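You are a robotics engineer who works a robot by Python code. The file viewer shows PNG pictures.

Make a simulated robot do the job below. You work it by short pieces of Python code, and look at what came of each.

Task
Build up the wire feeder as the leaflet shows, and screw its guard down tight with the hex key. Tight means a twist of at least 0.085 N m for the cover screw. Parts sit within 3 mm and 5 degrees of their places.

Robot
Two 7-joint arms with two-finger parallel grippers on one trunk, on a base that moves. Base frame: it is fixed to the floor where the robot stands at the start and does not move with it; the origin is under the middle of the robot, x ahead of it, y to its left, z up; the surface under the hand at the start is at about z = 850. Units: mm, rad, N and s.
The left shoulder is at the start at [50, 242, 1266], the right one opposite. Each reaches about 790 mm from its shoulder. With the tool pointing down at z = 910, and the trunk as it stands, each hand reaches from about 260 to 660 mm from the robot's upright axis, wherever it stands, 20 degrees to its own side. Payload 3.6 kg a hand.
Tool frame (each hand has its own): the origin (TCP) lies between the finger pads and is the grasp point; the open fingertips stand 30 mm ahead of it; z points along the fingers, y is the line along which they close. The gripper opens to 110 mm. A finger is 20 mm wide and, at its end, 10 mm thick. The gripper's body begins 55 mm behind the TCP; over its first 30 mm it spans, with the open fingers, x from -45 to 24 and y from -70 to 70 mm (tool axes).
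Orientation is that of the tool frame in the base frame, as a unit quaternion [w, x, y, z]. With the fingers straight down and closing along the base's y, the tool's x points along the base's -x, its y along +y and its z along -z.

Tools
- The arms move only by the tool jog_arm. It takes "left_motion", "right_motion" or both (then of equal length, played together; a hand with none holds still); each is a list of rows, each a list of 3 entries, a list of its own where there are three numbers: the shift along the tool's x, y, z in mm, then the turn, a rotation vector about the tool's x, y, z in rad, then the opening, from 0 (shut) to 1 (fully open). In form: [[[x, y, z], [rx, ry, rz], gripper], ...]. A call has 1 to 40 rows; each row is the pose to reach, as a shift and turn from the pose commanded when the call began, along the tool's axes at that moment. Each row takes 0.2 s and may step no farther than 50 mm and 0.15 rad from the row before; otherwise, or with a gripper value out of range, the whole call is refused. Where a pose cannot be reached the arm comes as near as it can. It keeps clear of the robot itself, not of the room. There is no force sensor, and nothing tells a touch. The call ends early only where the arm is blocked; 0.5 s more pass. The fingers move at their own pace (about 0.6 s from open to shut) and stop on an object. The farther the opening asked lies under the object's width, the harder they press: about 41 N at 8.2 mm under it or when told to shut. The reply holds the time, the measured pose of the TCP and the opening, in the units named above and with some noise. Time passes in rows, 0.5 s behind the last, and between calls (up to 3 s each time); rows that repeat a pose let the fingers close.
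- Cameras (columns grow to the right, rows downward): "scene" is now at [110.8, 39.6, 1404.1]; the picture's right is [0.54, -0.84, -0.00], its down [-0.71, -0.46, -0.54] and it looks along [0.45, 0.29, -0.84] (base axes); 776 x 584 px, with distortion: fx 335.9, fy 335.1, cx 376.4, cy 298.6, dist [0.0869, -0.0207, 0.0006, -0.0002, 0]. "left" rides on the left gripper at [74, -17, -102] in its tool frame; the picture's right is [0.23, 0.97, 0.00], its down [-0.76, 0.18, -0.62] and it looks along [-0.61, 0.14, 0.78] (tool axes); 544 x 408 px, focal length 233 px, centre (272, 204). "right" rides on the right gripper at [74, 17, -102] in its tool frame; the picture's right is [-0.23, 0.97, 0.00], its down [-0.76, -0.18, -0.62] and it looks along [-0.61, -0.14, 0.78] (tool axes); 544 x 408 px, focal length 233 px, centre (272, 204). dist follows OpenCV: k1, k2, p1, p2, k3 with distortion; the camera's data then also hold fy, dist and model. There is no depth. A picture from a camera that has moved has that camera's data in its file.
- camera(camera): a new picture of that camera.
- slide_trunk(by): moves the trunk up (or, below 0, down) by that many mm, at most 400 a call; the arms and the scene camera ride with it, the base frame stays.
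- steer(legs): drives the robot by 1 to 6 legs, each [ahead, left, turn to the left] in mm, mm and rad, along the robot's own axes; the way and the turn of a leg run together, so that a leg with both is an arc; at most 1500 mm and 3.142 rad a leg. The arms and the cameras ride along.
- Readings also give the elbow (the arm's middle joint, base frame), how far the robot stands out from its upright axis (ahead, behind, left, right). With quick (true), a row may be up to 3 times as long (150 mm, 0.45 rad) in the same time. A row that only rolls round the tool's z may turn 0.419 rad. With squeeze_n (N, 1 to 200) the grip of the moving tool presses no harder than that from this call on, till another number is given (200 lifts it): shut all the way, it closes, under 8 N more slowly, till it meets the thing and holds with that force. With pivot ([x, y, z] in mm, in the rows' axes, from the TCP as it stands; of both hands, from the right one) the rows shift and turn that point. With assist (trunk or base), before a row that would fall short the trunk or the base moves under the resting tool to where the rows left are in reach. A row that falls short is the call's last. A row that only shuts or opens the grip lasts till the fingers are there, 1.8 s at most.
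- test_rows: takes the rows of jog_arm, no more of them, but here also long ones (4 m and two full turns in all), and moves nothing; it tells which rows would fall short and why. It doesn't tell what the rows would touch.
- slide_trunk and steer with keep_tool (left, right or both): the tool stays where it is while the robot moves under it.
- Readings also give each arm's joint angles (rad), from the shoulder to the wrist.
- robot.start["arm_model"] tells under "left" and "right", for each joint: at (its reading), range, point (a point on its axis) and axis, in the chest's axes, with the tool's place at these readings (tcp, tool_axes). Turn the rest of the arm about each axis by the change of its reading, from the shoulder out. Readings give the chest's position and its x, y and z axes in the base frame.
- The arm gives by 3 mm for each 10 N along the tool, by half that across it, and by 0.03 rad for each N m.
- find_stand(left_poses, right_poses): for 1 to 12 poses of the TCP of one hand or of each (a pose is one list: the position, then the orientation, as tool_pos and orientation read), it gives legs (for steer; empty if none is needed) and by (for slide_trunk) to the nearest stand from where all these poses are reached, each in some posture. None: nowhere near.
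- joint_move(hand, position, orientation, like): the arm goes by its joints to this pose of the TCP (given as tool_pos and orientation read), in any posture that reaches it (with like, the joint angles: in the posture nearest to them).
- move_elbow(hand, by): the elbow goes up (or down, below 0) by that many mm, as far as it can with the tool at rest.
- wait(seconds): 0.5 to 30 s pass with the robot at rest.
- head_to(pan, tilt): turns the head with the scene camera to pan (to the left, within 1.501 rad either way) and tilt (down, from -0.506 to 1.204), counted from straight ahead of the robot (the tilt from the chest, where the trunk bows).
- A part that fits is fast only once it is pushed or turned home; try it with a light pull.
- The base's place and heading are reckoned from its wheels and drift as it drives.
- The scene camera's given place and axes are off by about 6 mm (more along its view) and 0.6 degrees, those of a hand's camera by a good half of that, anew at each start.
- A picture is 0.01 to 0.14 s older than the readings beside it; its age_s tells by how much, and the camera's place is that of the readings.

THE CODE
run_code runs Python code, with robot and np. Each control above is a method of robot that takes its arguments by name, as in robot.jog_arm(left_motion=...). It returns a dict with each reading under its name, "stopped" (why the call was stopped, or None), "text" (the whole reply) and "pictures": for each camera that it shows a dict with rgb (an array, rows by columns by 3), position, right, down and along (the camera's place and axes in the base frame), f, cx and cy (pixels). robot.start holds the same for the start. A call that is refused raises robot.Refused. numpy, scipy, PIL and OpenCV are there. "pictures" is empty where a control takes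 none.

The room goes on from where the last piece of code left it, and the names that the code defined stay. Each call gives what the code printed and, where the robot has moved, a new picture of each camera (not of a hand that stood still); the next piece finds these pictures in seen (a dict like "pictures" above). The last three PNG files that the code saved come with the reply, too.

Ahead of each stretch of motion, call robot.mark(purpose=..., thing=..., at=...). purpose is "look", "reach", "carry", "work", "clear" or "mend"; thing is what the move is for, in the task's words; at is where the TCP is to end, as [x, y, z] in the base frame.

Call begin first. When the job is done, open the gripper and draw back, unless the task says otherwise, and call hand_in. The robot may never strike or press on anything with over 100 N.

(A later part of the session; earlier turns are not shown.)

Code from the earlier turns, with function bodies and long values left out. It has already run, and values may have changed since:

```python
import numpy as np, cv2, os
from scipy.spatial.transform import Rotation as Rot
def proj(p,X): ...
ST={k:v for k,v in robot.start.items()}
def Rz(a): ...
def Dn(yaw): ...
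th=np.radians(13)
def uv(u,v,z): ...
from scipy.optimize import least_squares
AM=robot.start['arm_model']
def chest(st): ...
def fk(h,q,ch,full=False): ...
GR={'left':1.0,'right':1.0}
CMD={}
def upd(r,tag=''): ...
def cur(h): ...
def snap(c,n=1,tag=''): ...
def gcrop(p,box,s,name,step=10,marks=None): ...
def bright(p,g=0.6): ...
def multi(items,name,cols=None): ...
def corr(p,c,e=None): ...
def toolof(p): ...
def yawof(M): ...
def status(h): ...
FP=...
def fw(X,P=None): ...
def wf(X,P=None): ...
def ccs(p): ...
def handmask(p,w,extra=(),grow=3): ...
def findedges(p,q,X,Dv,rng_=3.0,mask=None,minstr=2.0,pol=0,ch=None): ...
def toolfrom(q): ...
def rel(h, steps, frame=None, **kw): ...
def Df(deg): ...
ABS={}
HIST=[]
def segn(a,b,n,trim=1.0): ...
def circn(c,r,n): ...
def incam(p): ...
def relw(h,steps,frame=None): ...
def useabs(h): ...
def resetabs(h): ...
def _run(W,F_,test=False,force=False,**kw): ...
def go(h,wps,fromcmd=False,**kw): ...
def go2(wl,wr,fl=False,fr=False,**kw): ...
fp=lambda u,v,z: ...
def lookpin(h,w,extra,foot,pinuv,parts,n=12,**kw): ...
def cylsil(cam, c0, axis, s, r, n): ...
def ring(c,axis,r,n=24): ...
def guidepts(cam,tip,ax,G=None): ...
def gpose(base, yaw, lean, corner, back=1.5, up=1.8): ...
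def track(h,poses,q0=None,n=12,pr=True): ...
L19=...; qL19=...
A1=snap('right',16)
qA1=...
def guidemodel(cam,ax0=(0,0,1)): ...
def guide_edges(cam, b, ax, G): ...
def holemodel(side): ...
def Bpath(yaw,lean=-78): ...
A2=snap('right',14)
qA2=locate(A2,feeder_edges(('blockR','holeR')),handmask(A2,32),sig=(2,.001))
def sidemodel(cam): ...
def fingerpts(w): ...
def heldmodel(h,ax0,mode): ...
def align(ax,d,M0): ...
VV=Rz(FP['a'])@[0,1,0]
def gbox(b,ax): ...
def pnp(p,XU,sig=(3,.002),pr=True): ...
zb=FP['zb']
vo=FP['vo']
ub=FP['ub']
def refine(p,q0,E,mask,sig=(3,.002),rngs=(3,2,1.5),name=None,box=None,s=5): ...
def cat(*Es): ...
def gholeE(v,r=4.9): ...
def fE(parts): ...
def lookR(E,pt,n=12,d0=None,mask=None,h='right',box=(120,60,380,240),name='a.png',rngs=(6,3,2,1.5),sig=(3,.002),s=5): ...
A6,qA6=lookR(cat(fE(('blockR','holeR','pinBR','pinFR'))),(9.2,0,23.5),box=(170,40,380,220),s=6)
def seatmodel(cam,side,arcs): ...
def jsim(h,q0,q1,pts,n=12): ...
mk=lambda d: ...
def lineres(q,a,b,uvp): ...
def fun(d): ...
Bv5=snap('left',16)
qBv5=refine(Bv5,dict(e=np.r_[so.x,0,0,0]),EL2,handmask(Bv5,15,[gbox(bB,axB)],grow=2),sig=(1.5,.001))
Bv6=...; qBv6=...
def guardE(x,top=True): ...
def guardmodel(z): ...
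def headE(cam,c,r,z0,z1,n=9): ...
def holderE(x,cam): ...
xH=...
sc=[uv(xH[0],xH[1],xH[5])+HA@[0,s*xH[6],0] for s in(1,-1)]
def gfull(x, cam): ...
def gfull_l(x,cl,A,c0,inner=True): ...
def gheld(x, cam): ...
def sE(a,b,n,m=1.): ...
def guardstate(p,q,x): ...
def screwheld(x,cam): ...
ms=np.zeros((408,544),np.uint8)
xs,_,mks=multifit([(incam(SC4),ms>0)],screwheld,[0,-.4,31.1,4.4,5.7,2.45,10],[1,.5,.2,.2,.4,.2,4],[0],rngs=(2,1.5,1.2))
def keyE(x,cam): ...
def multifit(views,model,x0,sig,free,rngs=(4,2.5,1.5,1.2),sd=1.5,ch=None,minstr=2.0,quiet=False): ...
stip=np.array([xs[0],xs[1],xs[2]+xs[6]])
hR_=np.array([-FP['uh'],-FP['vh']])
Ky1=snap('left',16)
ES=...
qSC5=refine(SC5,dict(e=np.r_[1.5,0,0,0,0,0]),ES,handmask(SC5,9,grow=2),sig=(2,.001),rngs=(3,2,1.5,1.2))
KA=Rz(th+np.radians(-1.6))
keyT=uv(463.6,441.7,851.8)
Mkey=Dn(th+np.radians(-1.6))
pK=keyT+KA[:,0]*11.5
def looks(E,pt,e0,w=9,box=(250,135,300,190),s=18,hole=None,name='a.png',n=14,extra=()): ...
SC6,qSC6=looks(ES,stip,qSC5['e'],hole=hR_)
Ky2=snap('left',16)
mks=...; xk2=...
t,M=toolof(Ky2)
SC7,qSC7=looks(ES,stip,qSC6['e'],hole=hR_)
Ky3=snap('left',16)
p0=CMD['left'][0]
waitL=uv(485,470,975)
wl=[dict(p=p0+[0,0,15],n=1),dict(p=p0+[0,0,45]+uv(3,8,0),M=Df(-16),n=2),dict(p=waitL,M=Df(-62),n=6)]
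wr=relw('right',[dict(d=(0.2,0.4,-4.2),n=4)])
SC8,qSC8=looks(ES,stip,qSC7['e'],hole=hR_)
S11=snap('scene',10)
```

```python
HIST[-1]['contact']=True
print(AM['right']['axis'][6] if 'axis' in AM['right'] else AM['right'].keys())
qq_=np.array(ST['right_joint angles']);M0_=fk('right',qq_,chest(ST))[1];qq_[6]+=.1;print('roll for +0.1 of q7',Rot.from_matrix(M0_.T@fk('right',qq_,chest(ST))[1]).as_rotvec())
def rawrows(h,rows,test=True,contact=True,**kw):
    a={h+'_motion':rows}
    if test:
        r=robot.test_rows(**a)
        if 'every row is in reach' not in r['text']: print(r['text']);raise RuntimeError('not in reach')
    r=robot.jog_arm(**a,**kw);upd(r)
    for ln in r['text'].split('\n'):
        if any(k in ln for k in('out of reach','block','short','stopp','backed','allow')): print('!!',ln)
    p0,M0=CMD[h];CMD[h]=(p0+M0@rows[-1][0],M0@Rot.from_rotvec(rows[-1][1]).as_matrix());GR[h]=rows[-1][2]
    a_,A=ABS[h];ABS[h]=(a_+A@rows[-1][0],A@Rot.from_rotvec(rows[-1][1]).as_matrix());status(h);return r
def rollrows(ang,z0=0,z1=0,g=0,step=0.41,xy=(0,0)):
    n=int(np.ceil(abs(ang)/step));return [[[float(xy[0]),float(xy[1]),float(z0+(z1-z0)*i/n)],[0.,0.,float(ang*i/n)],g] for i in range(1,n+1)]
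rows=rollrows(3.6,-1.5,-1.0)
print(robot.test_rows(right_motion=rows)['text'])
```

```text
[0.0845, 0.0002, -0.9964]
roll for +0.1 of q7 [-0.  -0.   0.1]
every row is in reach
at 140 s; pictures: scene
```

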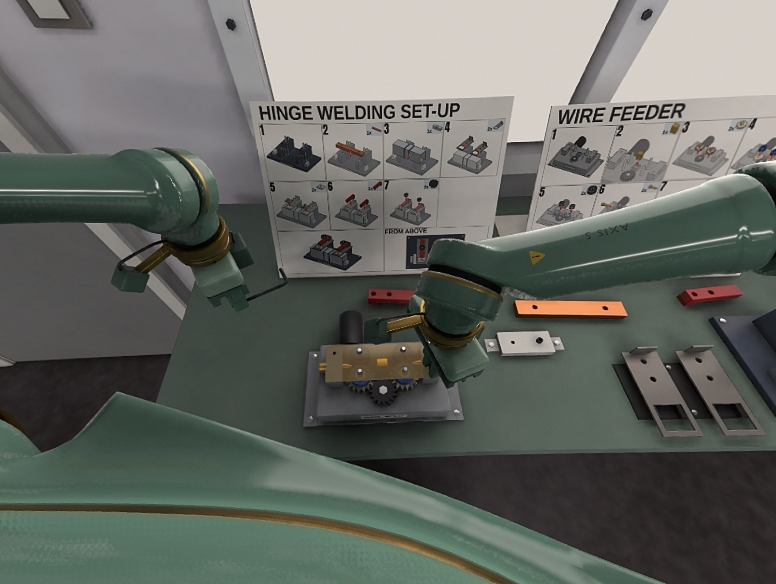

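```python
robot.mark(purpose='work',thing='first screw',at=[float(a) for a in cur('right')[0]])
try:
    r=rawrows('right',rows)
except robot.Refused as e:
    print('refused',e)
SC9=snap('right',16);q=ccs(SC9);t,M=toolfrom(q);print(wf(t+M@stip),yawof(M)-np.degrees(FP['a']))
gcrop(bright(SC9,.7),(130,40,420,260),4,'a.png',marks=proj(q,fE(('nut','pins','blocks','deck','deckends'))[0]))
```

```text
!! right joints allow a turn about the tool's z of: [0.698, -5.934]
right true [320.08 256.55 954.03] yaw 96.45 | off [-1.33  2.29  2.17] deg [-0.17  0.28  0.1 ] | read-true [ 0.42 -0.15 -1.03] w 8.7 q [ 1.27  0.27 -1.6   1.99 -2.6   1.96  2.42] t 142.2
[-16.09 -70.   910.27] 83.83439755163315
at 142 s; pictures: scene, right, a.png
```

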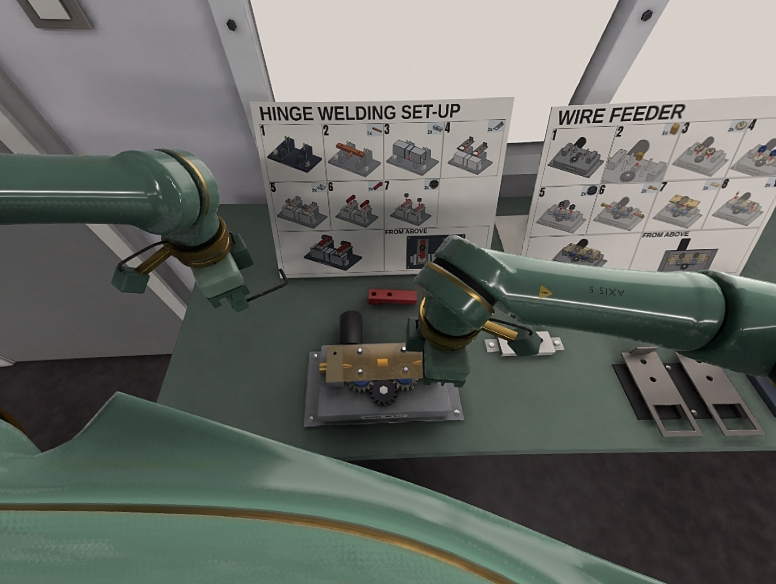

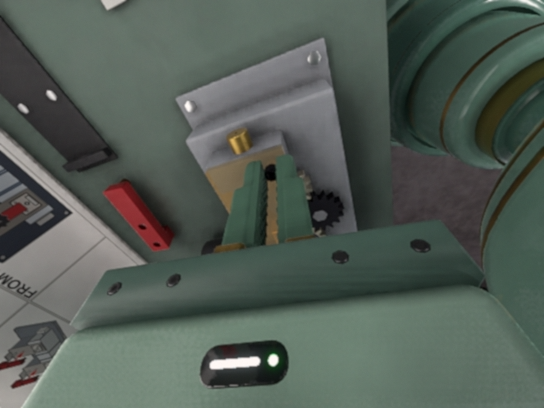

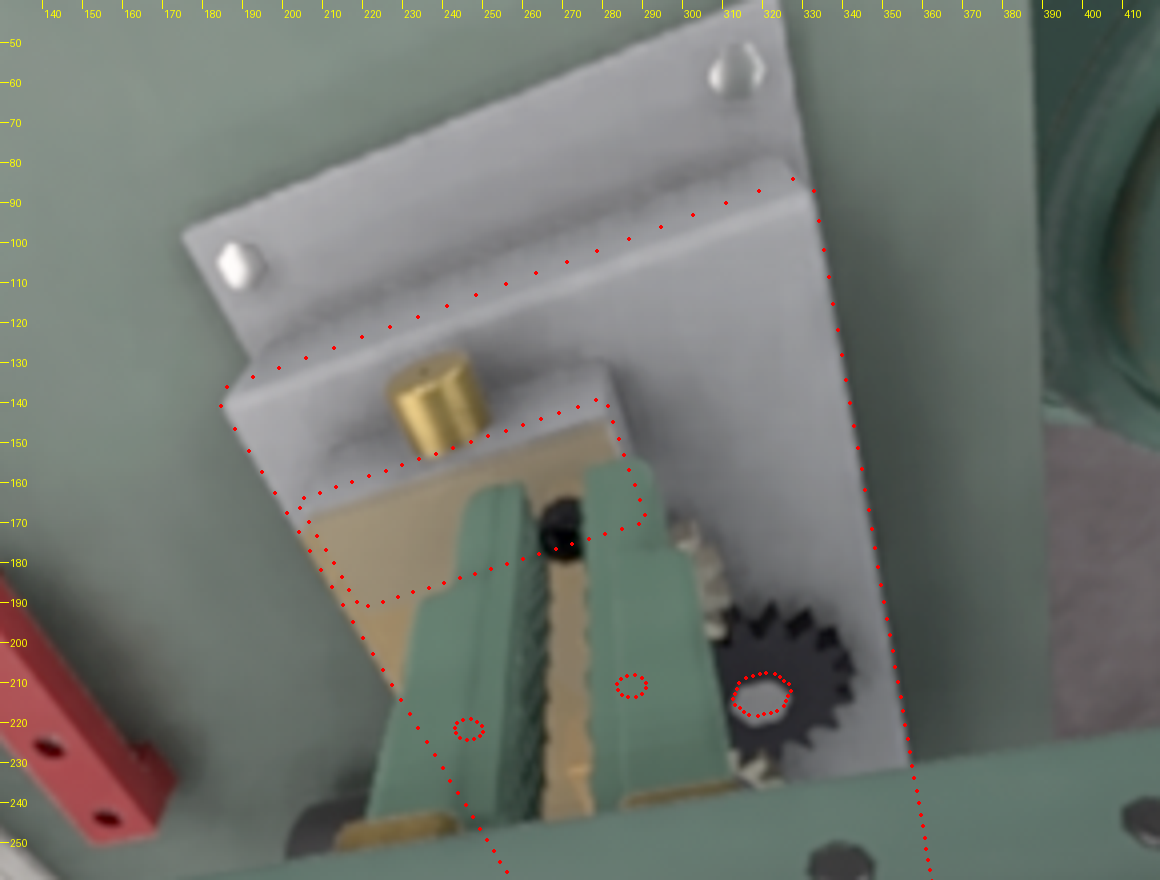

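```python
ES2=cat(fE(('nut',)),sE((FP['df'],-98,FP['zd']),(FP['df'],-10,FP['zd']),16),sE((-ub,-vo,zb),(ub,-vo,zb),14,3),sE((FP['db'],-98,FP['zd']),(FP['db'],-60,FP['zd']),8))
qSC9=refine(SC9,dict(e=np.r_[0,-2.5,0,0,0,0]),ES2,handmask(SC9,9,grow=2),sig=(2,.001),rngs=(3,2,1.5));t,M=toolfrom(qSC9);print(wf(t+M@stip))
useabs('right');useabs('left');p0,M0=CMD['right']
def rolled(M0,deg): return M0@Rz(np.radians(deg))     # deg>0: clockwise seen from above
y0=yawof(M0)-np.degrees(FP['a']);print('yaw now',y0)
back=-(360-y0-120)   # to yaw -120
wr=[dict(g=0.17,n=1),dict(n=1),dict(p=p0+[0,0,16],n=1),dict(p=uv(402,85,962),M=rolled(M0,back*.42),n=3),dict(p=sc[1]+[0,0,30+22]+uv(-2,6,0),M=rolled(M0,back),n=4),dict(p=sc[1]+[0,0,30+4],M=Df(-120),n=2)]
handL=uv(500,480,1043);wl=[dict(n=3),dict(p=handL,M=Df(-90),n=7)]
track('left',[(handL,Df(-90))]);go2(wl,wr,True,True,test=True)
robot.mark(purpose='reach',thing='second screw',at=[float(a) for a in sc[1]+[0,0,31]])
try: go2(wl,wr,True,True)
except robot.Refused as e: print('refused',e)
SD1=snap('right',16);q=ccs(SD1);gcrop(bright(SD1,.7),(200,60,350,250),6,'a.png',marks=proj(q,holderE(xH,q['position'])[0]))
```

```text
refine n 42 med 0.13 [ 0.43 -3.    0.01] [-0.  0.  0.]
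[-16.34 -73.03 910.27]
yaw now 83.66350165305128
  q [ 1.44  1.34 -1.45  2.29  2.07 -1.87  0.31] e 0.000 elbow [ 393.  749. 1245.] wrist [ 500.  480. 1233.]
[10, 12] every row is in reach
refused row 4 steps farther than a row can; nothing moved
at 142 s; pictures: scene, a.png
```

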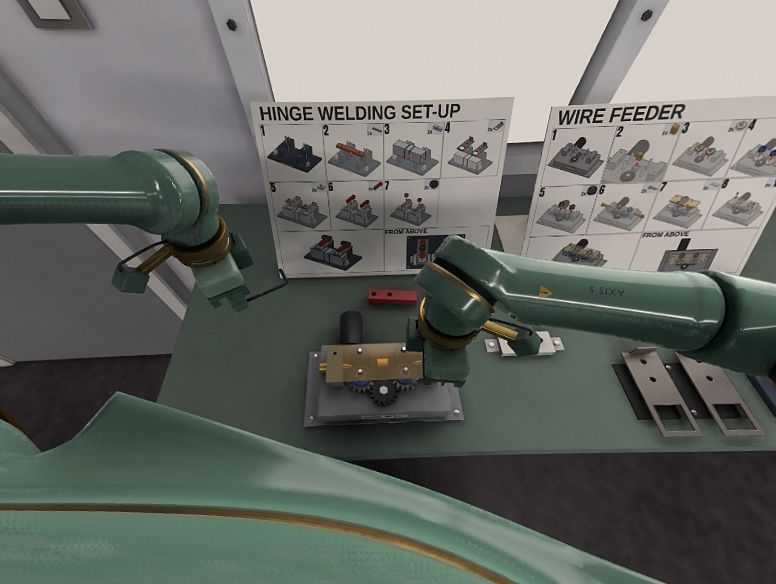

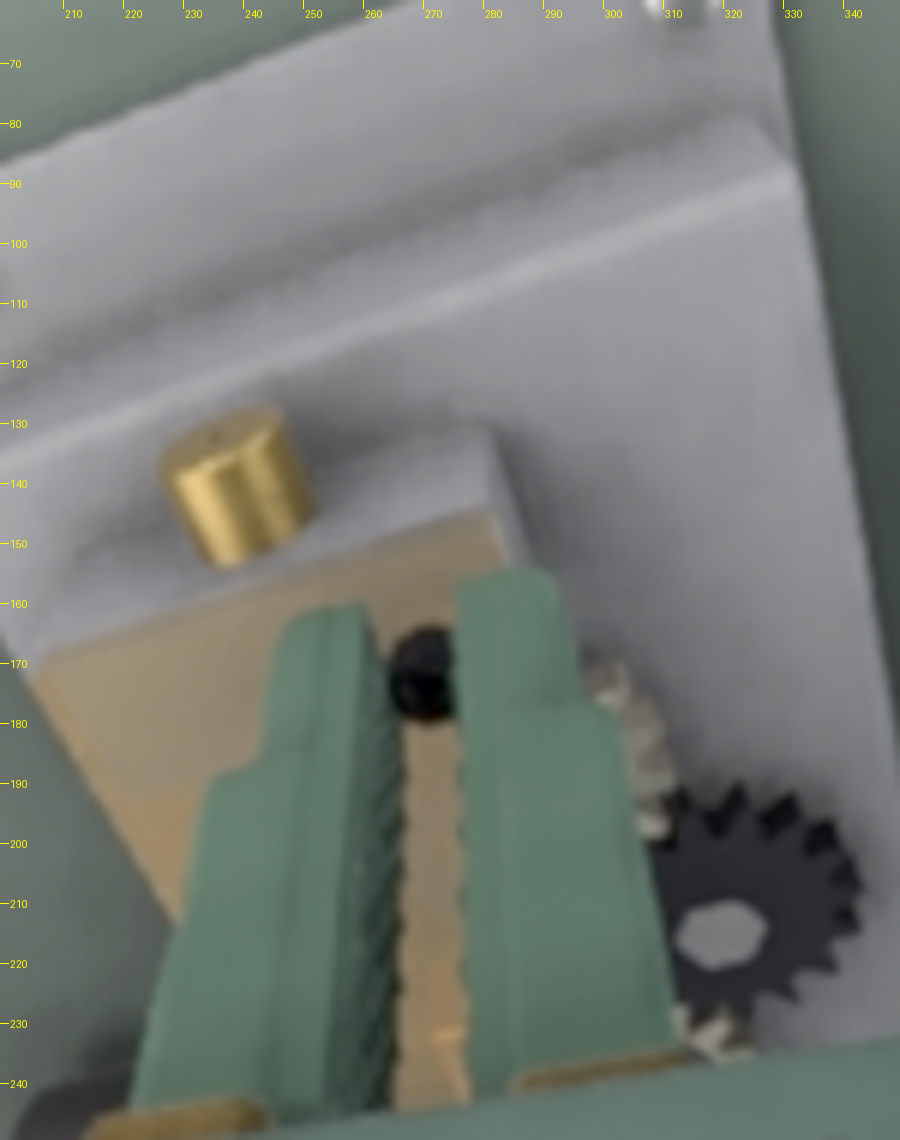

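```python
back=-(360-y0-190)   # to yaw -190
wr=[dict(g=0.17,n=1),dict(n=1),dict(p=p0+[0,0,16],n=1),dict(p=uv(402,85,962),M=rolled(M0,back*.38),n=4),dict(p=sc[1]+[0,0,30+22]+uv(-2,6,0),M=rolled(M0,back*.86),n=5),dict(p=sc[1]+[0,0,30+4],M=Df(-190),n=2)]
robot.mark(purpose='reach',thing='second screw',at=[float(a) for a in sc[1]+[0,0,31]])
go2(wl,wr,True,True)
SD1=snap('right',16);q=ccs(SD1);gcrop(bright(SD1,.7),(150,90,350,250),6,'a.png',marks=proj(q,holderE(xH,q['position'])[0]))
```

```text
left true [ 377.56  582.   1040.43] yaw -77.47 | off [-1.64  1.83 -2.57] deg [-0.16 -0.24 -0.09] | read-true [ 2.34 -0.7   1.47] w 4.4 q [ 1.43  1.35 -1.43  2.3   2.06 -1.86  0.3 ] t 146.2
     abs residual [-2.67 -1.48 -1.38]
right true [428.    67.47 895.53] yaw -177.25 | off [-1.61 -1.29 -0.74] deg [-0.04  0.26  0.13] | read-true [ 1.    0.93 -1.53] w 18.5 q [ 1.43  0.65 -1.84  1.7  -2.22  1.43  0.55] t 146.2
     abs residual [-3.35  0.02  1.67]
at 146 s; pictures: scene, right, left, a.png
```

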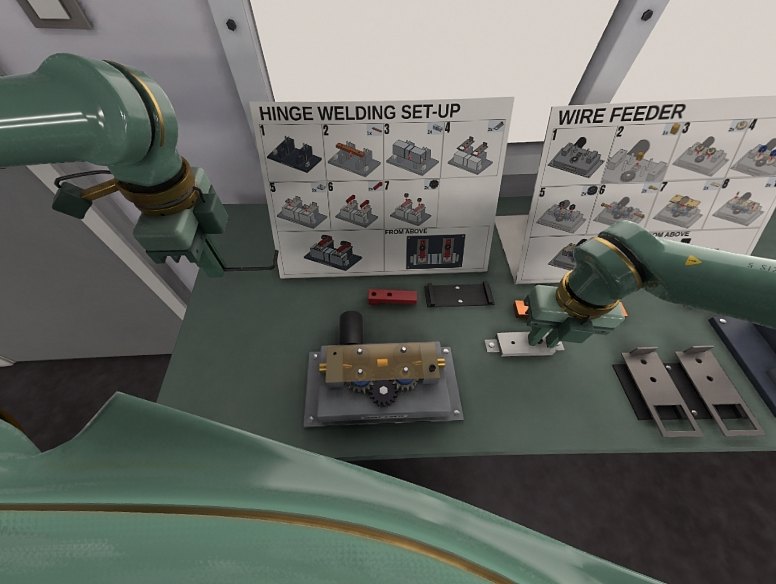

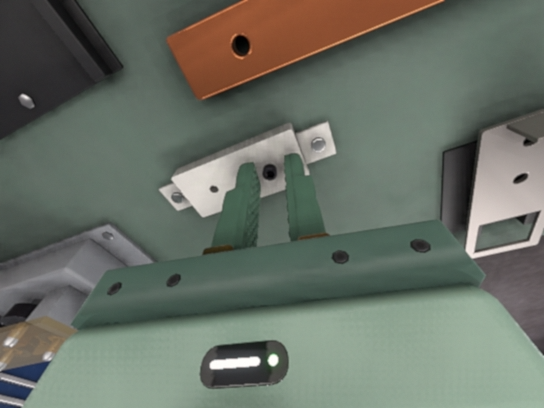

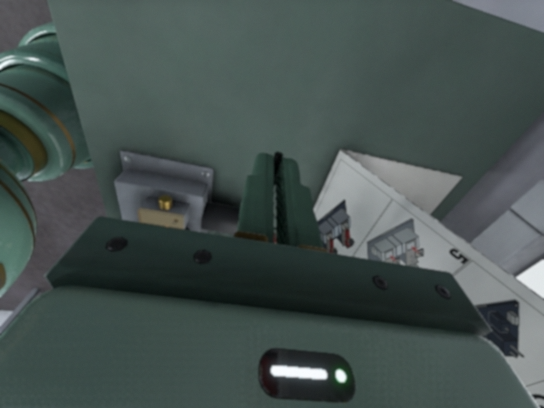

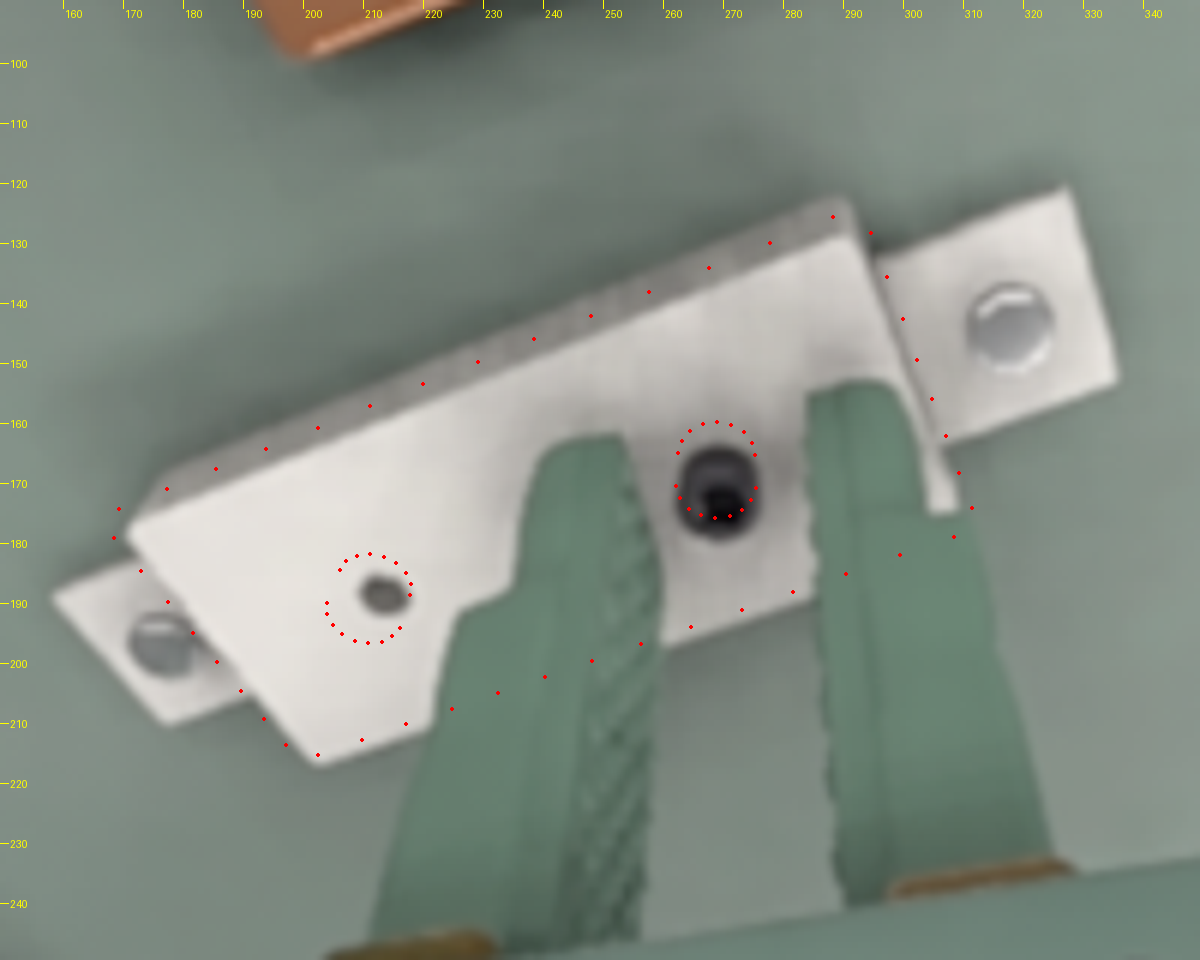

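```python
def holderE2(x,cam):
    cu,cv,a,hl,hw,zt,sp,r,hh=x[:9];A=Rz(th+np.radians(a));c0=uv(cu,cv,zt)
    c=[np.array(p) for p in[(hw,hl,0),(-hw,hl,0),(-hw,-hl,0),(hw,-hl,0)]];X,Dv=cat(*[segn(c[i],c[(i+1)%4],(8,14)[i%2],3) for i in range(4)],circn((0,sp,0),x[9],12));E=[(X@A.T+c0,Dv@A.T)]
    E.append(headE(cam,c0+A@[0,-sp,0],r,zt,zt+hh));return cat(*E)
q0=corr(ccs(SD1),np.zeros(6),np.r_[uv(3.6,0,1.5),0,0,0])
xh2,qs_,mks=multifit([(q0,handmask(SD1,18.5,grow=2))],holderE2,np.r_[xH,2.8],[.01,.01,.3,1,.4,.01,.15,.1,.2,.3],[1],rngs=(3,2,1.5,1.2),sd=2)
qSD1=qs_[0];t,M=toolfrom(qSD1);f2=M.T@(uv(xh2[0],xh2[1],xh2[5])+Rz(th+np.radians(xh2[2]))@[0,-xh2[6],0]-t);print('screw foot in tool',f2,'tcp',t)
gcrop(bright(SD1,.7),(150,90,350,250),6,'a.png',marks=mks[0])
```

```text
x [434.29  -7.42  -0.58  45.75  21.26 862.27  22.03   4.44   6.02   3.1 ] sd [0.01 0.01 0.12 0.29 0.17 0.01 0.13 0.07 0.18 0.21]
cam shifts [[0.36, -0.99, 0.46]] n [51]
screw foot in tool [-2.07 -1.79 35.23] tcp [431.87  67.29 897.49]
at 146 s; pictures: a.png
```

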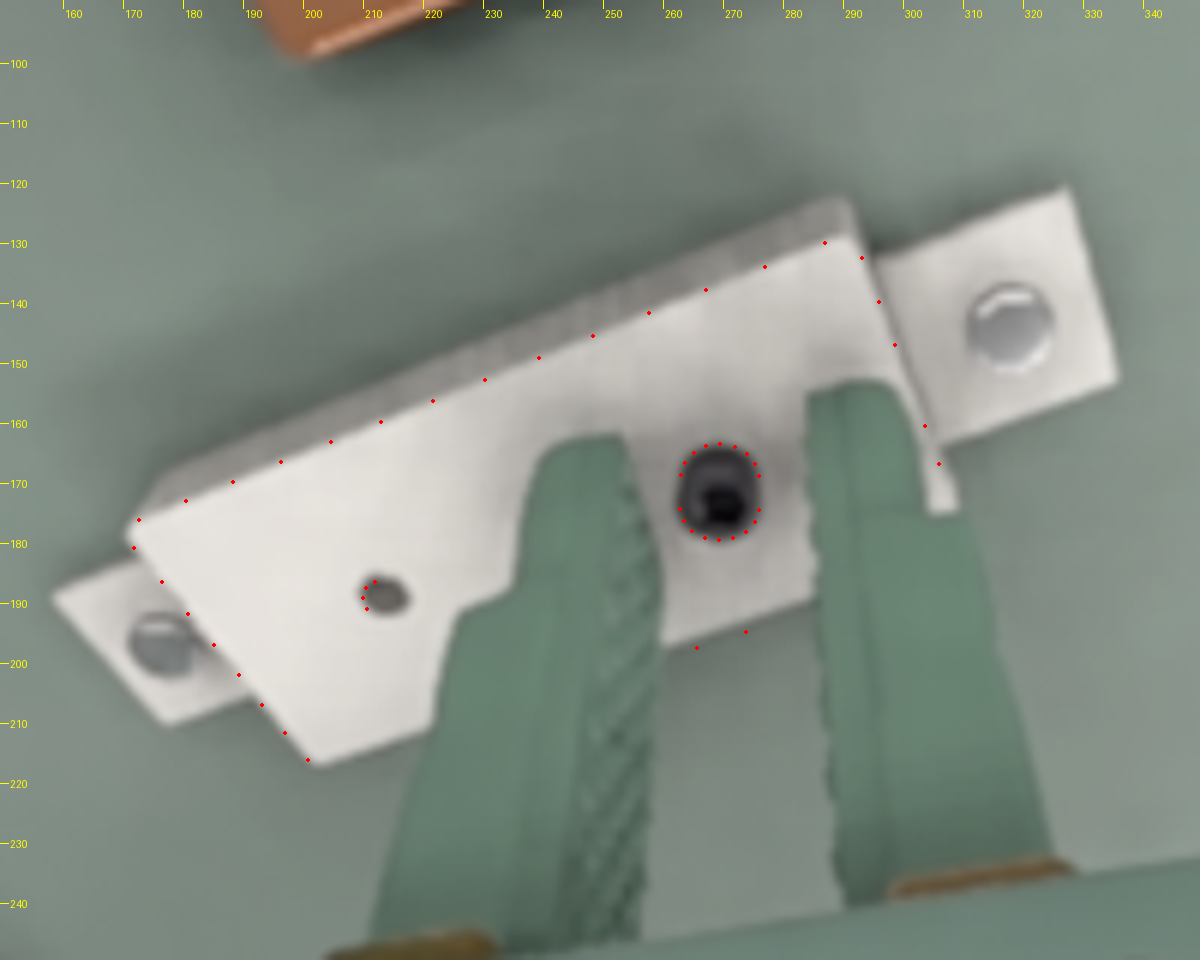

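```python
CMD['right']=(t,M)
go('right',[dict(p=t+M@[-1.5,-1.3,2.8],M=M,g=0.14,n=2),dict(g=0,n=1),dict(n=1)],True)
SD2=snap('right',12);print('read z',cur('right')[0][2])
gcrop(bright(SD2,.7),(235,130,315,210),12,'a.png')
```

```text
right true [429.21  70.62 892.44] yaw -177.25 | off [-1.09  2.1  -2.26] deg [-0.03 -0.06  0.  ] | read-true [-0.91  1.08  1.26] w 8.5 q [ 1.43  0.64 -1.84  1.69 -2.23  1.42  0.55] t 147.6
     abs residual [-0.59  1.94  1.39]
read z 893.7
at 148 s; pictures: scene, right, a.png
```

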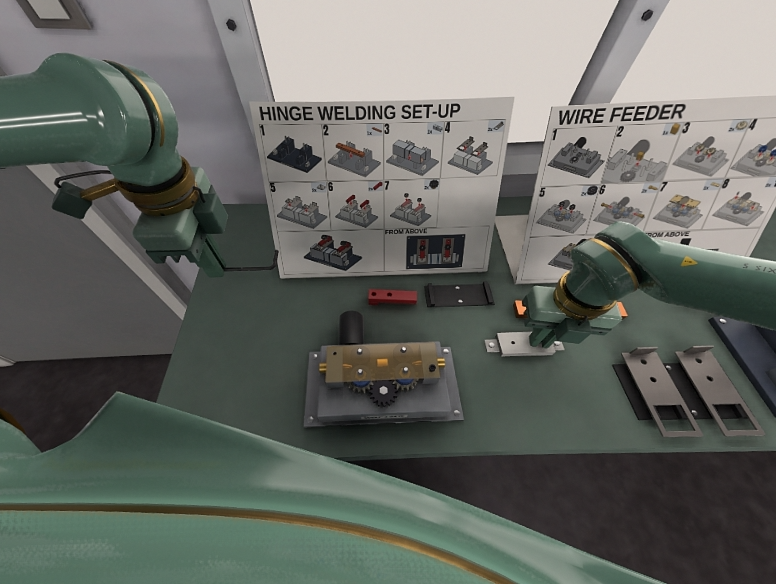

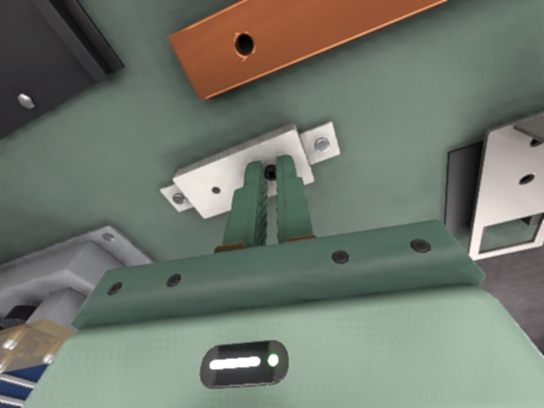

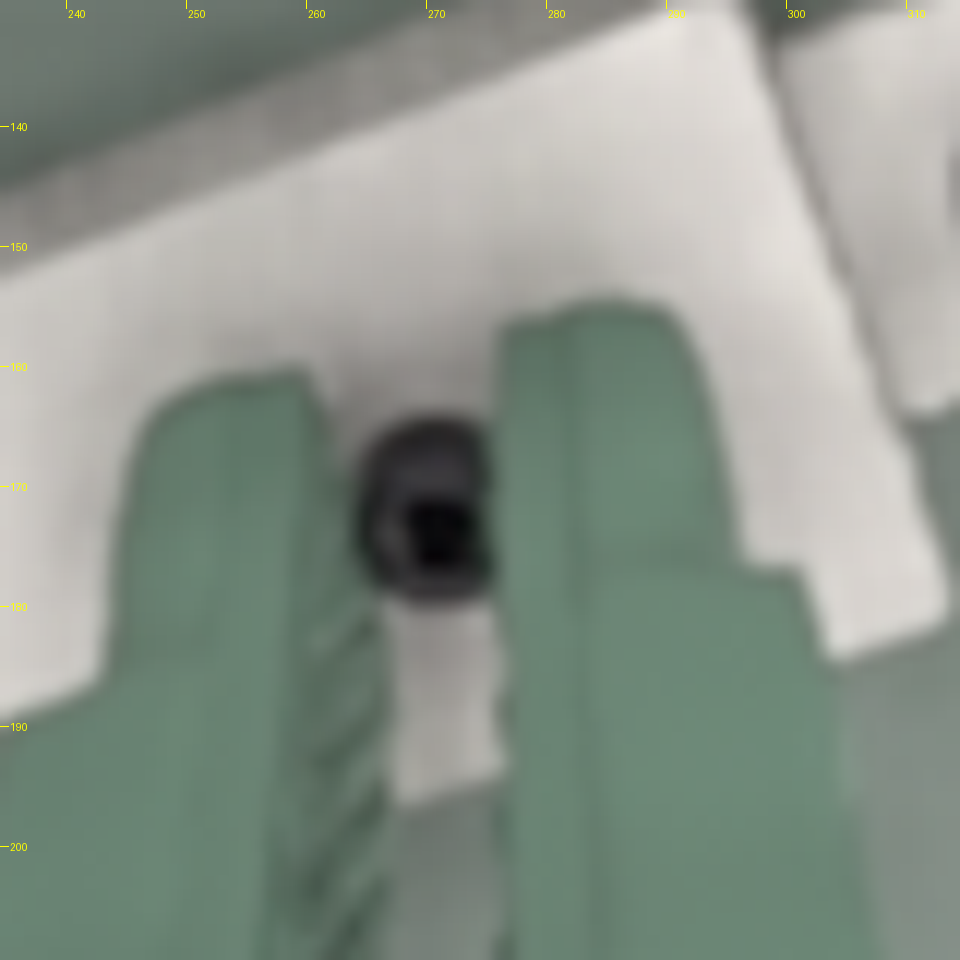

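```python
hL_=np.array([FP['uh'],FP['vh']]);Ms2=Df(-130);tgt=fw([*hL_,925])-Ms2@stip
useabs('right');p0,M0=CMD['right']
wr=[dict(p=p0+[0,0,7],n=1),dict(p=p0+[0,0,22],n=1),dict(p=uv(428,50,968),M=Df(-172),n=3),dict(p=uv(416,170,990),M=Df(-150),n=3),dict(p=tgt+[0,0,14]-VV*14,M=Ms2,n=4),dict(p=tgt,n=2)]
go('right',wr,True,test=True)
robot.mark(purpose='carry',thing='second screw',at=[float(a) for a in tgt])
go('right',wr,True)
SD3=snap('right',16);q=ccs(SD3)
gcrop(bright(SD3,.7),(130,60,400,260),5,'a.png',marks=proj(q,fE(('nut','pins','blocks','deck','deckends','holes'))[0]))
```

```text
[14] every row is in reach
right true [323.39 403.36 968.32] yaw -117.62 | off [ 1.42 -0.3  -0.44] deg [-0.19  0.15 -0.24] | read-true [-0.19  1.84 -0.82] w 8.6 q [ 1.57 -0.25 -1.83  1.55 -2.12  1.58  0.14] t 151.0
     abs residual [1.48 1.56 2.41]
at 151 s; pictures: scene, right, a.png
```

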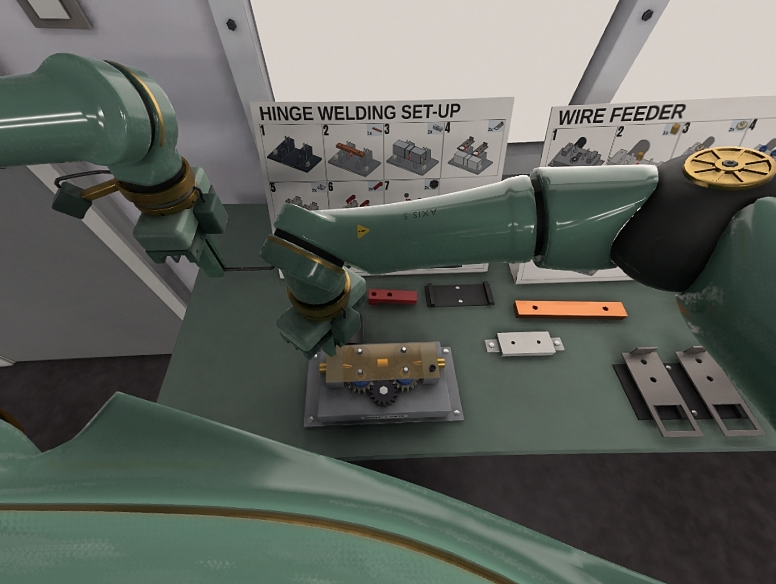

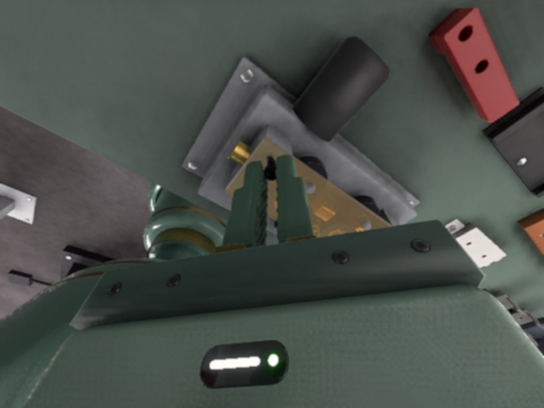

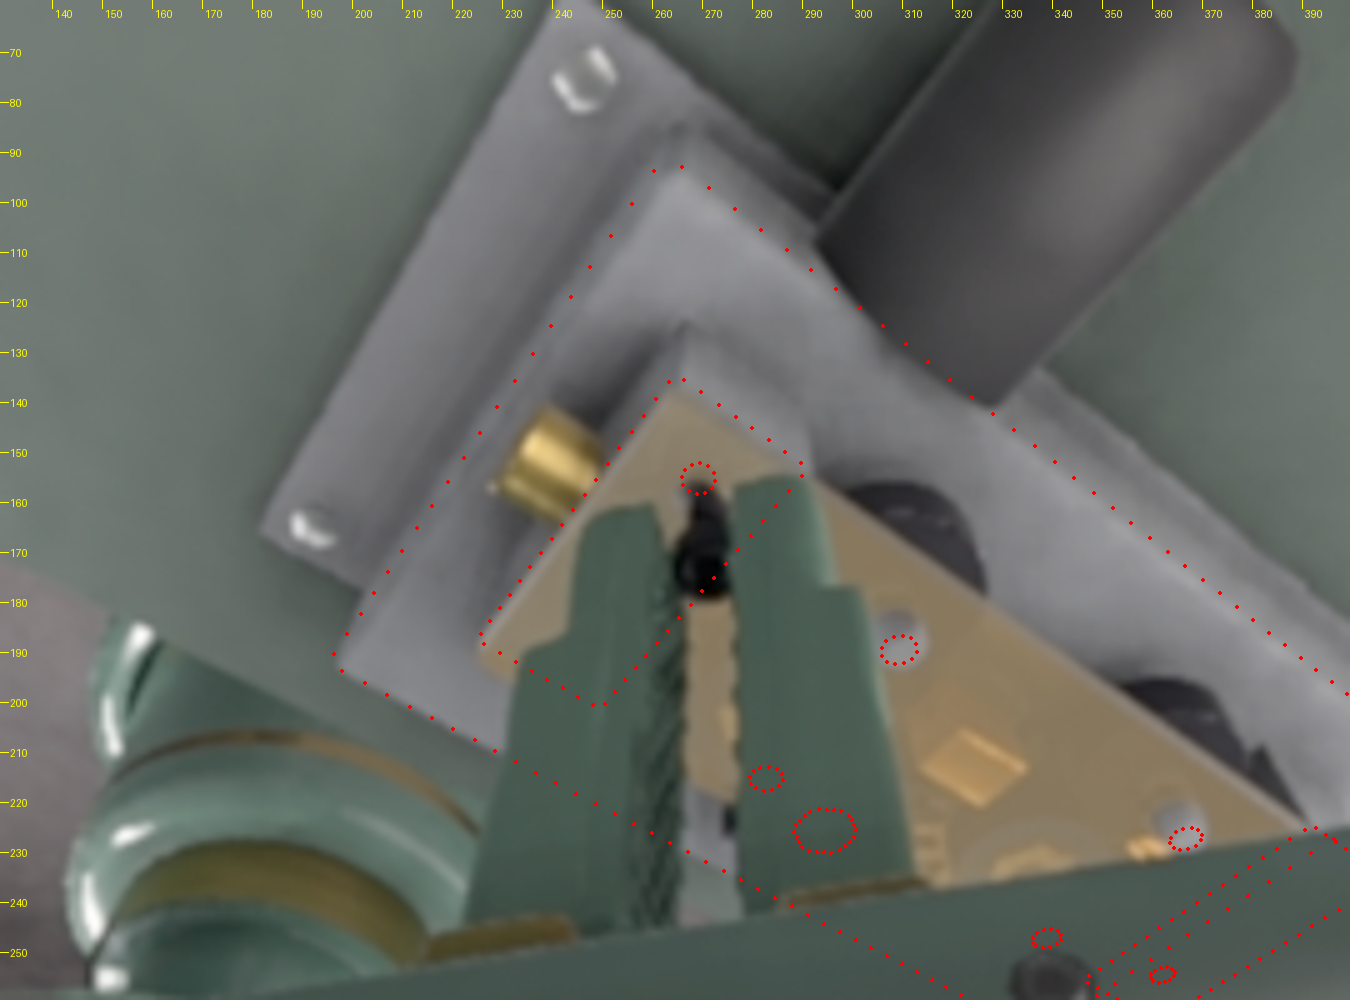

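```python
def guardF(x,cam):
    A=Rz(FP['a']+np.radians(90+x[2]));c0=fw([x[0],x[1],915.1]);cl=A.T@(cam-c0);X,Dv=gfull_l([0,0,0,170.35,56.3,4.35,3.35,0,4.8],cl,A,c0);return X[:68],Dv[:68]
xgf,_,mks=multifit([(qSC8,handmask(SC8,9,grow=2)),(qSC9,handmask(SC9,9,grow=2)),(qSC6,handmask(SC6,9,grow=2))],guardF,[0,0,0],[.7,.7,.4],[0,0,0],rngs=(2,1.5,1.2),ch=(1,0,-1),minstr=2)
def plateE(x,cam):
    u0,u1,pv,zt=x[:4];cl=wf(cam);c=[np.array(p) for p in[(u1,pv,0),(u0,pv,0),(u0,-pv,0),(u1,-pv,0)]];nr=[(0,1,0),(-1,0,0),(0,-1,0),(1,0,0)];E=[]
    for i in range(4):
        z=np.array([0,0,zt]);a,b=c[i]+z,c[(i+1)%4]+z
        if i%2==0: E.append(segn(a,b,16,3))
        else: E+=[segn(a,a+(b-a)*.07,3,2),segn(b+(a-b)*.07,b,3,2)]
    X,Dv=cat(*E);return fw(X),Dv@Rz(FP['a']).T
VP=[(qBv5,handmask(Bv5,15)),(qBv6,handmask(Bv6,0)),(qSC9,handmask(SC9,9)),(qA6,handmask(A6,0)),(qA1,handmask(A1,32)),(qA2,handmask(A2,32)),(qL19,handmask(L19,31))]
xp,_,mks=multifit(VP,plateE,[-75,50,125,853.5],[3,3,3,2],[0]*7,rngs=(4,2.5,1.5))
multi([(bright(SC9,.7),(165,30,340,140),5,mks[2]),(bright(A2,.7),(55,100,230,210),5,mks[5])],'a.png',1)
```

```text
x [-0.2   0.52  0.15] sd [0.16 0.18 0.07]
cam shifts [[0.15, -0.04, -0.23], [-0.27, 0.01, -0.05], [0.16, -0.02, -0.16]] n [26, 14, 28]
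x [-75.18  50.16 125.17 852.92] sd [0.16 0.14 0.1  0.21]
cam shifts [[-0.01, -0.3, 0.04], [-0.31, 0.04, -0.08], [-0.02, 0.51, 0.17], [0.05, -0.13, 0.02], [-0.05, 0.23, 0.22], [0.29, -0.24, -0.31], [-0.06, 0.39, -0.05]] n [22, 22, 22, 22, 31, 26, 15]
at 151 s; pictures: a.png
```

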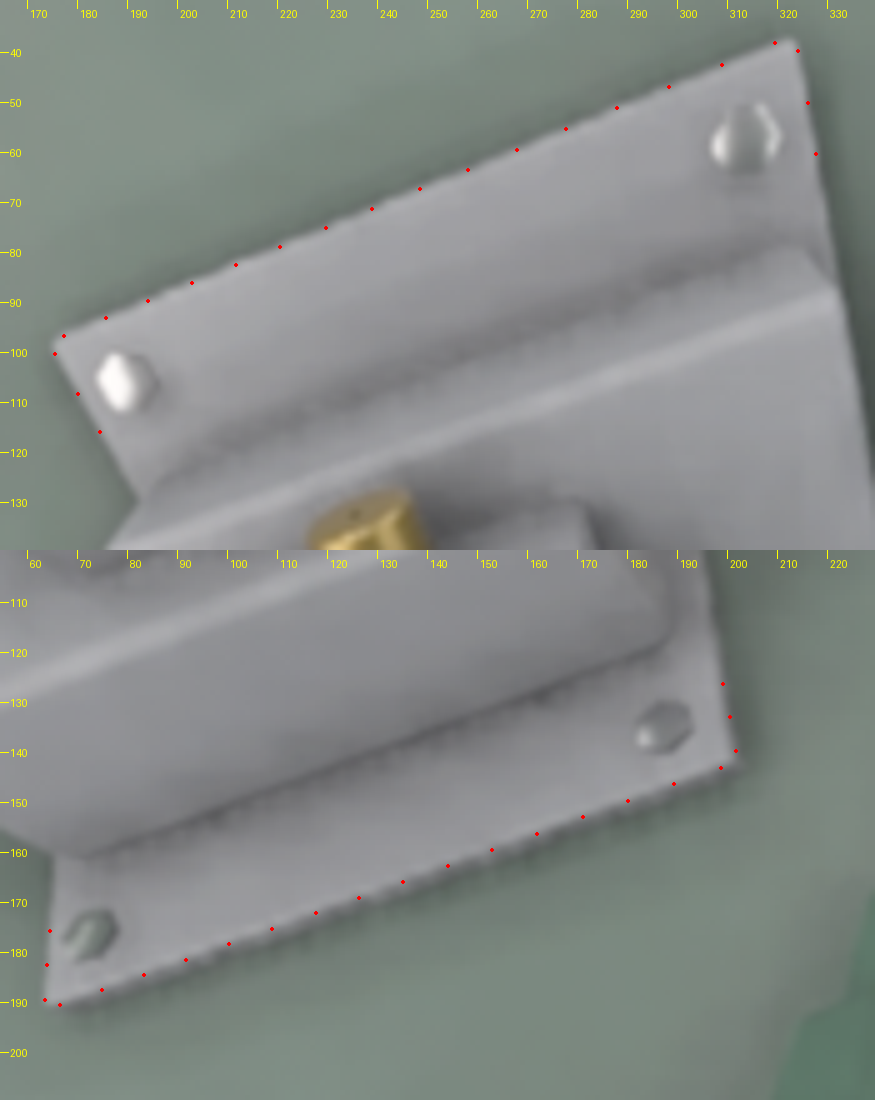

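```python
OCC=[((-70,-100,850),(45,100,889)),((-28,61,889),(28,85,914.5)),((-28,-85,889),(28,-61,914.5)),((-28,-85,915.6),(28,85,919.5)),((45,8,850),(125,62,897)),((-9,85,894),(9,97,911)),((-9,-97,894),(9,-85,911)),((-38,-56,890),(33,56,909))]
def visible(cam,X,skip=()):
    cl=wf(cam);P_=wf(X);d=cl-P_;ok=np.ones(len(X),bool)
    for k,(lo,hi) in enumerate(OCC):
        if k in skip: continue
        with np.errstate(divide='ignore',invalid='ignore'):
            t0=(np.array(lo)-P_)/d;t1=(np.array(hi)-P_)/d
        tn=np.minimum(t0,t1).max(1);tf=np.maximum(t0,t1).min(1);ok&=~((tn<tf)&(tf>0.012)&(tn<1))
    return ok
def sceneE(cam):
    cl=wf(cam);E=[]
    def add(e,skip=()):
        ok=visible(cam,e[0],skip);E.append((e[0][ok],e[1][ok]))
    u0,u1,pv,zt=xp
    for a,b,n in[((u1,pv),(u0,pv),20),((u1,-pv),(u0,-pv),20),((u0,pv),(u0,-pv),40),((u1,pv),(u1,-pv),40)]: add(sE((*a,zt),(*b,zt),n,3))
    if cl[0]>FP['df']+8: add(sE((FP['df'],-98,FP['zd']),(FP['df'],98,FP['zd']),30),(0,))
    if cl[0]<FP['db']-8: add(sE((FP['db'],-98,FP['zd']),(FP['db'],98,FP['zd']),30),(0,))
    add(fE(('nut',)),(7,));add(fE(('pins',)))
    return cat(*E)
def locate2(p,mask,e0=None,sig=(2,.001),rngs=(4,2.5,1.5,1.2),name=None,box=(130,40,420,260),s=5):
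    base=ccs(p);mk=lambda e:corr(base,np.zeros(6),e);e=np.zeros(6) if e0 is None else np.array(e0,float)
    E1=sceneE(base['position']);E2=guardF(xgf,base['position']);
    for r_ in rngs:
        f1=findedges(p,mk(e),*E1,r_,mask);f2=findedges(p,mk(e),*E2,r_,mask,ch=(1,0,-1));X=np.r_[E1[0][[a[0] for a in f1]],E2[0][[a[0] for a in f2]]];f=f1+f2
        U=np.array([a[1] for a in f]);N=np.array([a[2] for a in f]);w=np.clip(np.array([a[3] for a in f])/8,0.3,1)
        def fun(e):
            r=((proj(mk(e),X)-U)*N).sum(1)*w/0.5
            return np.r_[np.sign(r)*np.sqrt(np.log1p(r*r)),e/np.r_[[sig[0]]*3,[sig[1]]*3]]
        so=least_squares(fun,e,x_scale=[1,1,1,.005,.005,.005]);e=so.x
    q=mk(e);q['e']=e;print('locate2 n',len(f1),len(f2),'med %.2f'%np.median(np.abs(((proj(q,X)-U)*N).sum(1))),e[:3],np.degrees(e[3:]),'sd',np.sqrt(np.diag(np.linalg.pinv(so.jac.T@so.jac)))[:3])
    if name: gcrop(bright(p,.7),box,s,name,marks=proj(q,X))
    return q
qSD3=locate2(SD3,handmask(SD3,9,grow=2),name='a.png');t,M=toolfrom(qSD3)
xs2,_,mks=multifit([(incam(SD3),ms>0)],screwheld,xs,[.7,.3,.7,.05,.1,.05,.1],[0],rngs=(1.5,1.2));stip2=np.array([xs2[0],xs2[1],xs2[2]+xs2[6]])
print('tip',wf(t+M@stip),wf(t+M@stip2))
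gcrop(bright(SD3,.7),(250,135,300,190),18,'b.png',marks=proj(qSD3,np.r_[fE(('holeL',))[0],ring(fw([*hL_,920]),[0,0,1],3.3)[0]]))
```

```text
locate2 n 55 25 med 0.20 [ 0.15  1.65 -0.1 ] [ 0.01  0.06 -0.  ] sd [0.24 0.22 0.34]
x [-0.27 -0.37 31.07  4.37  5.72  2.46 12.68] sd [0.39 0.21 0.58 0.05 0.1  0.05 0.1 ]
cam shifts [[-0.01, -0.07, 0.0]] n [15]
tip [ 18.62  73.91 924.5 ] [ 18.74  73.9  924.51]
at 151 s; pictures: a.png, b.png
```

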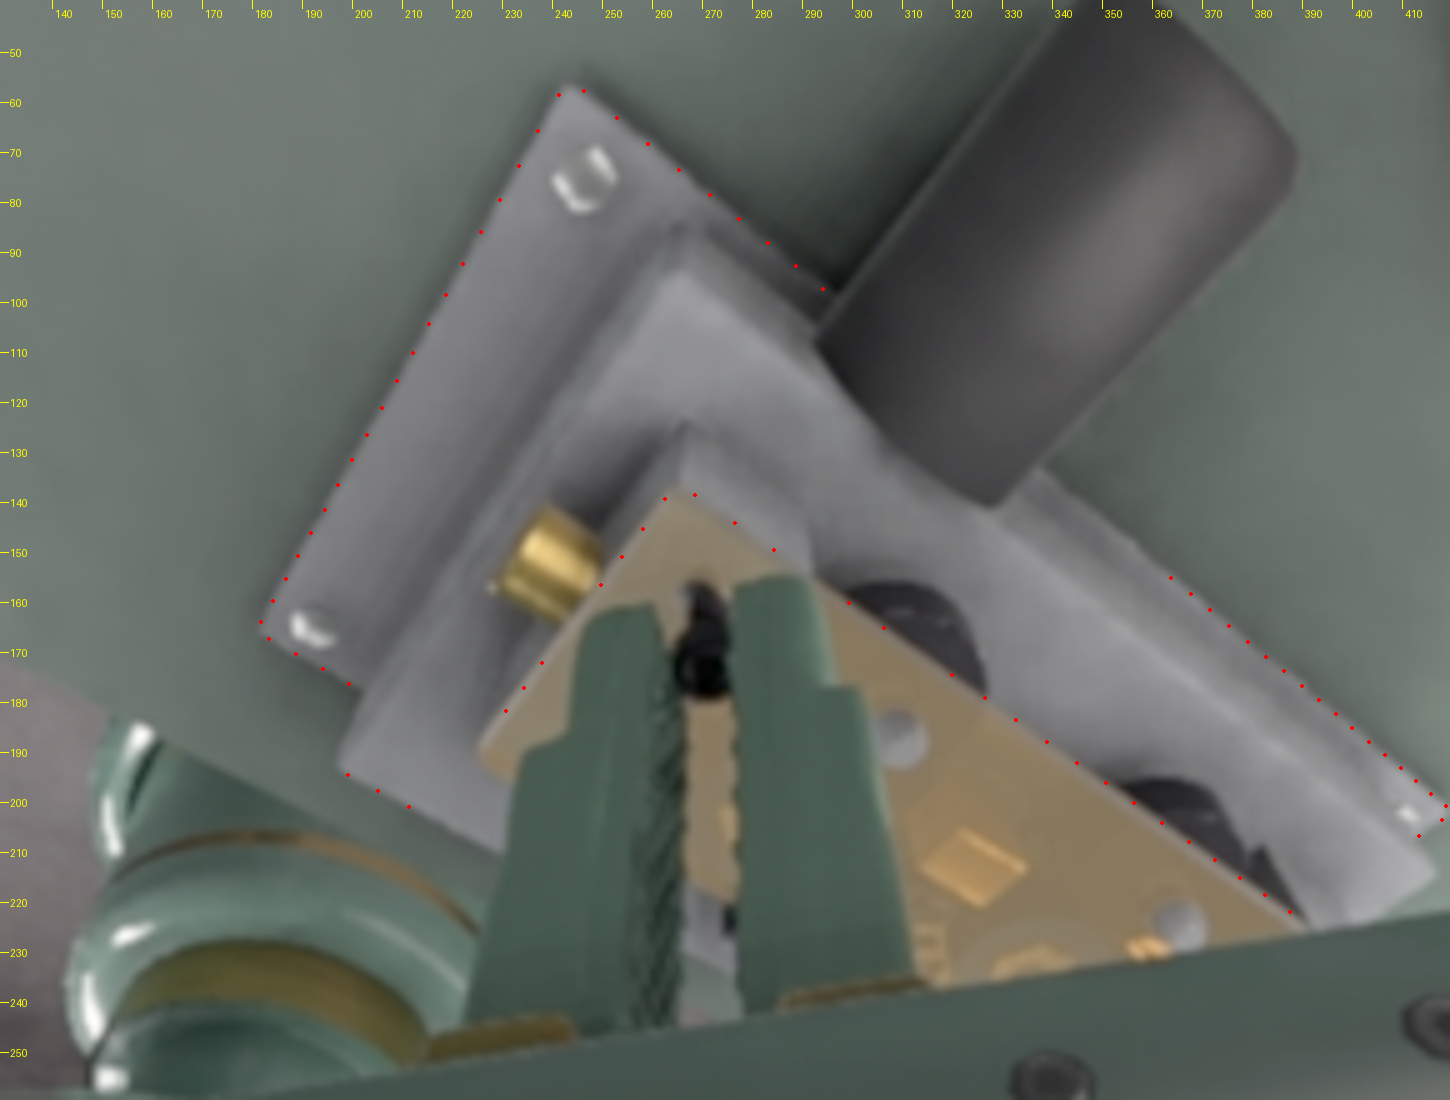

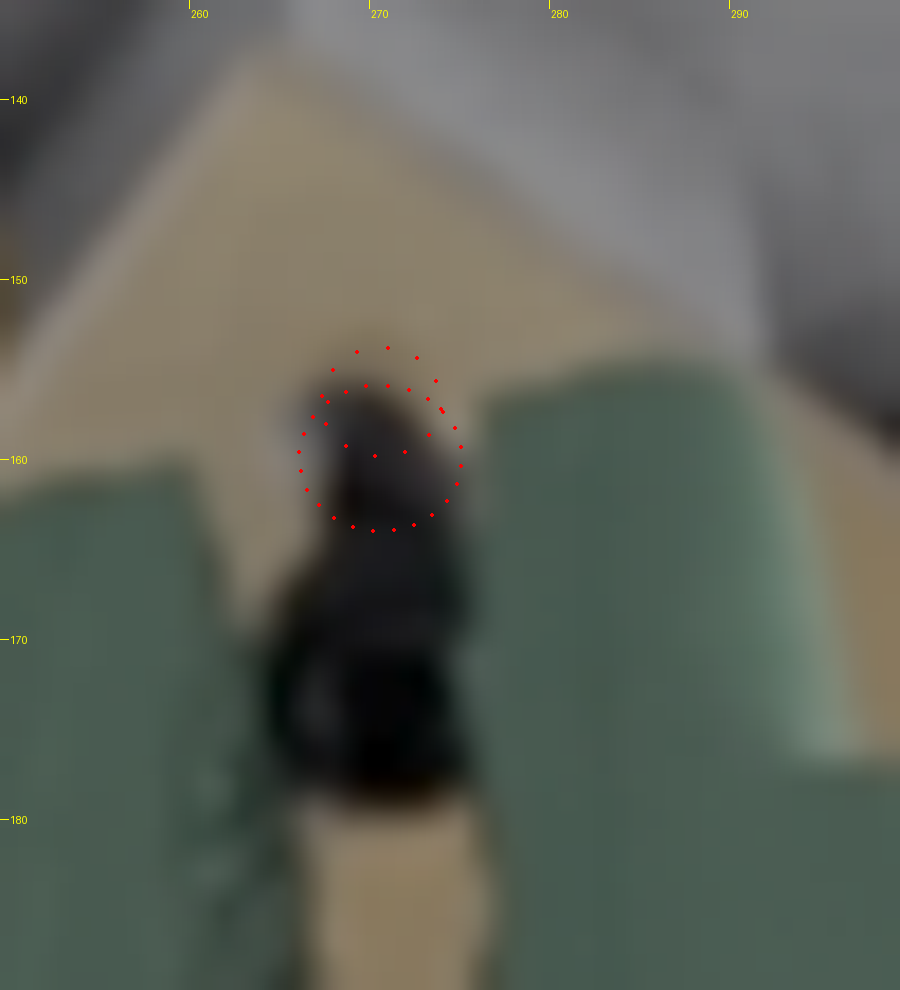

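```python
rel('right',[dict(d=(-1.75,-0.75,-2),n=1),dict(d=(-1.75,-0.75,-3.8),n=1)])
def look2(pt,e0,w=9,extra=(),hole=None,box=(250,135,300,190),s=18,name='a.png',n=14,g=.7):
    p=snap('right',n);q=locate2(p,handmask(p,w,extra,grow=2),e0);t,M=toolfrom(q);print('point',wf(t+M@pt),'yaw %.2f'%(yawof(M)-np.degrees(FP['a'])),'lean',np.degrees(Rz(-FP['a'])@M[:,2])[:2])
    gcrop(bright(p,g),box,s,name,marks=None if hole is None else proj(q,ring(fw(hole),[0,0,1],3.3)[0]));return p,q
SD4,qSD4=look2(stip2,qSD3['e'],hole=(16.7,73.55,920))
```

```text
right true [318.97 403.14 964.39] yaw -117.64 | off [-1.45  0.58 -0.57] deg [-0.16  0.15 -0.26] | read-true [ 1.63 -0.44  0.21] w 8.6 q [ 1.57 -0.25 -1.84  1.56 -2.12  1.58  0.15] t 151.6
     abs residual [-1.41  2.45  2.28]
locate2 n 55 26 med 0.19 [1.88 0.19 0.26] [0.02 0.06 0.01] sd [0.23 0.22 0.34]
point [ 15.76  72.85 920.94] yaw -130.25 lean [-0.23 -0.1 ]
at 152 s; pictures: scene, right, a.png
```

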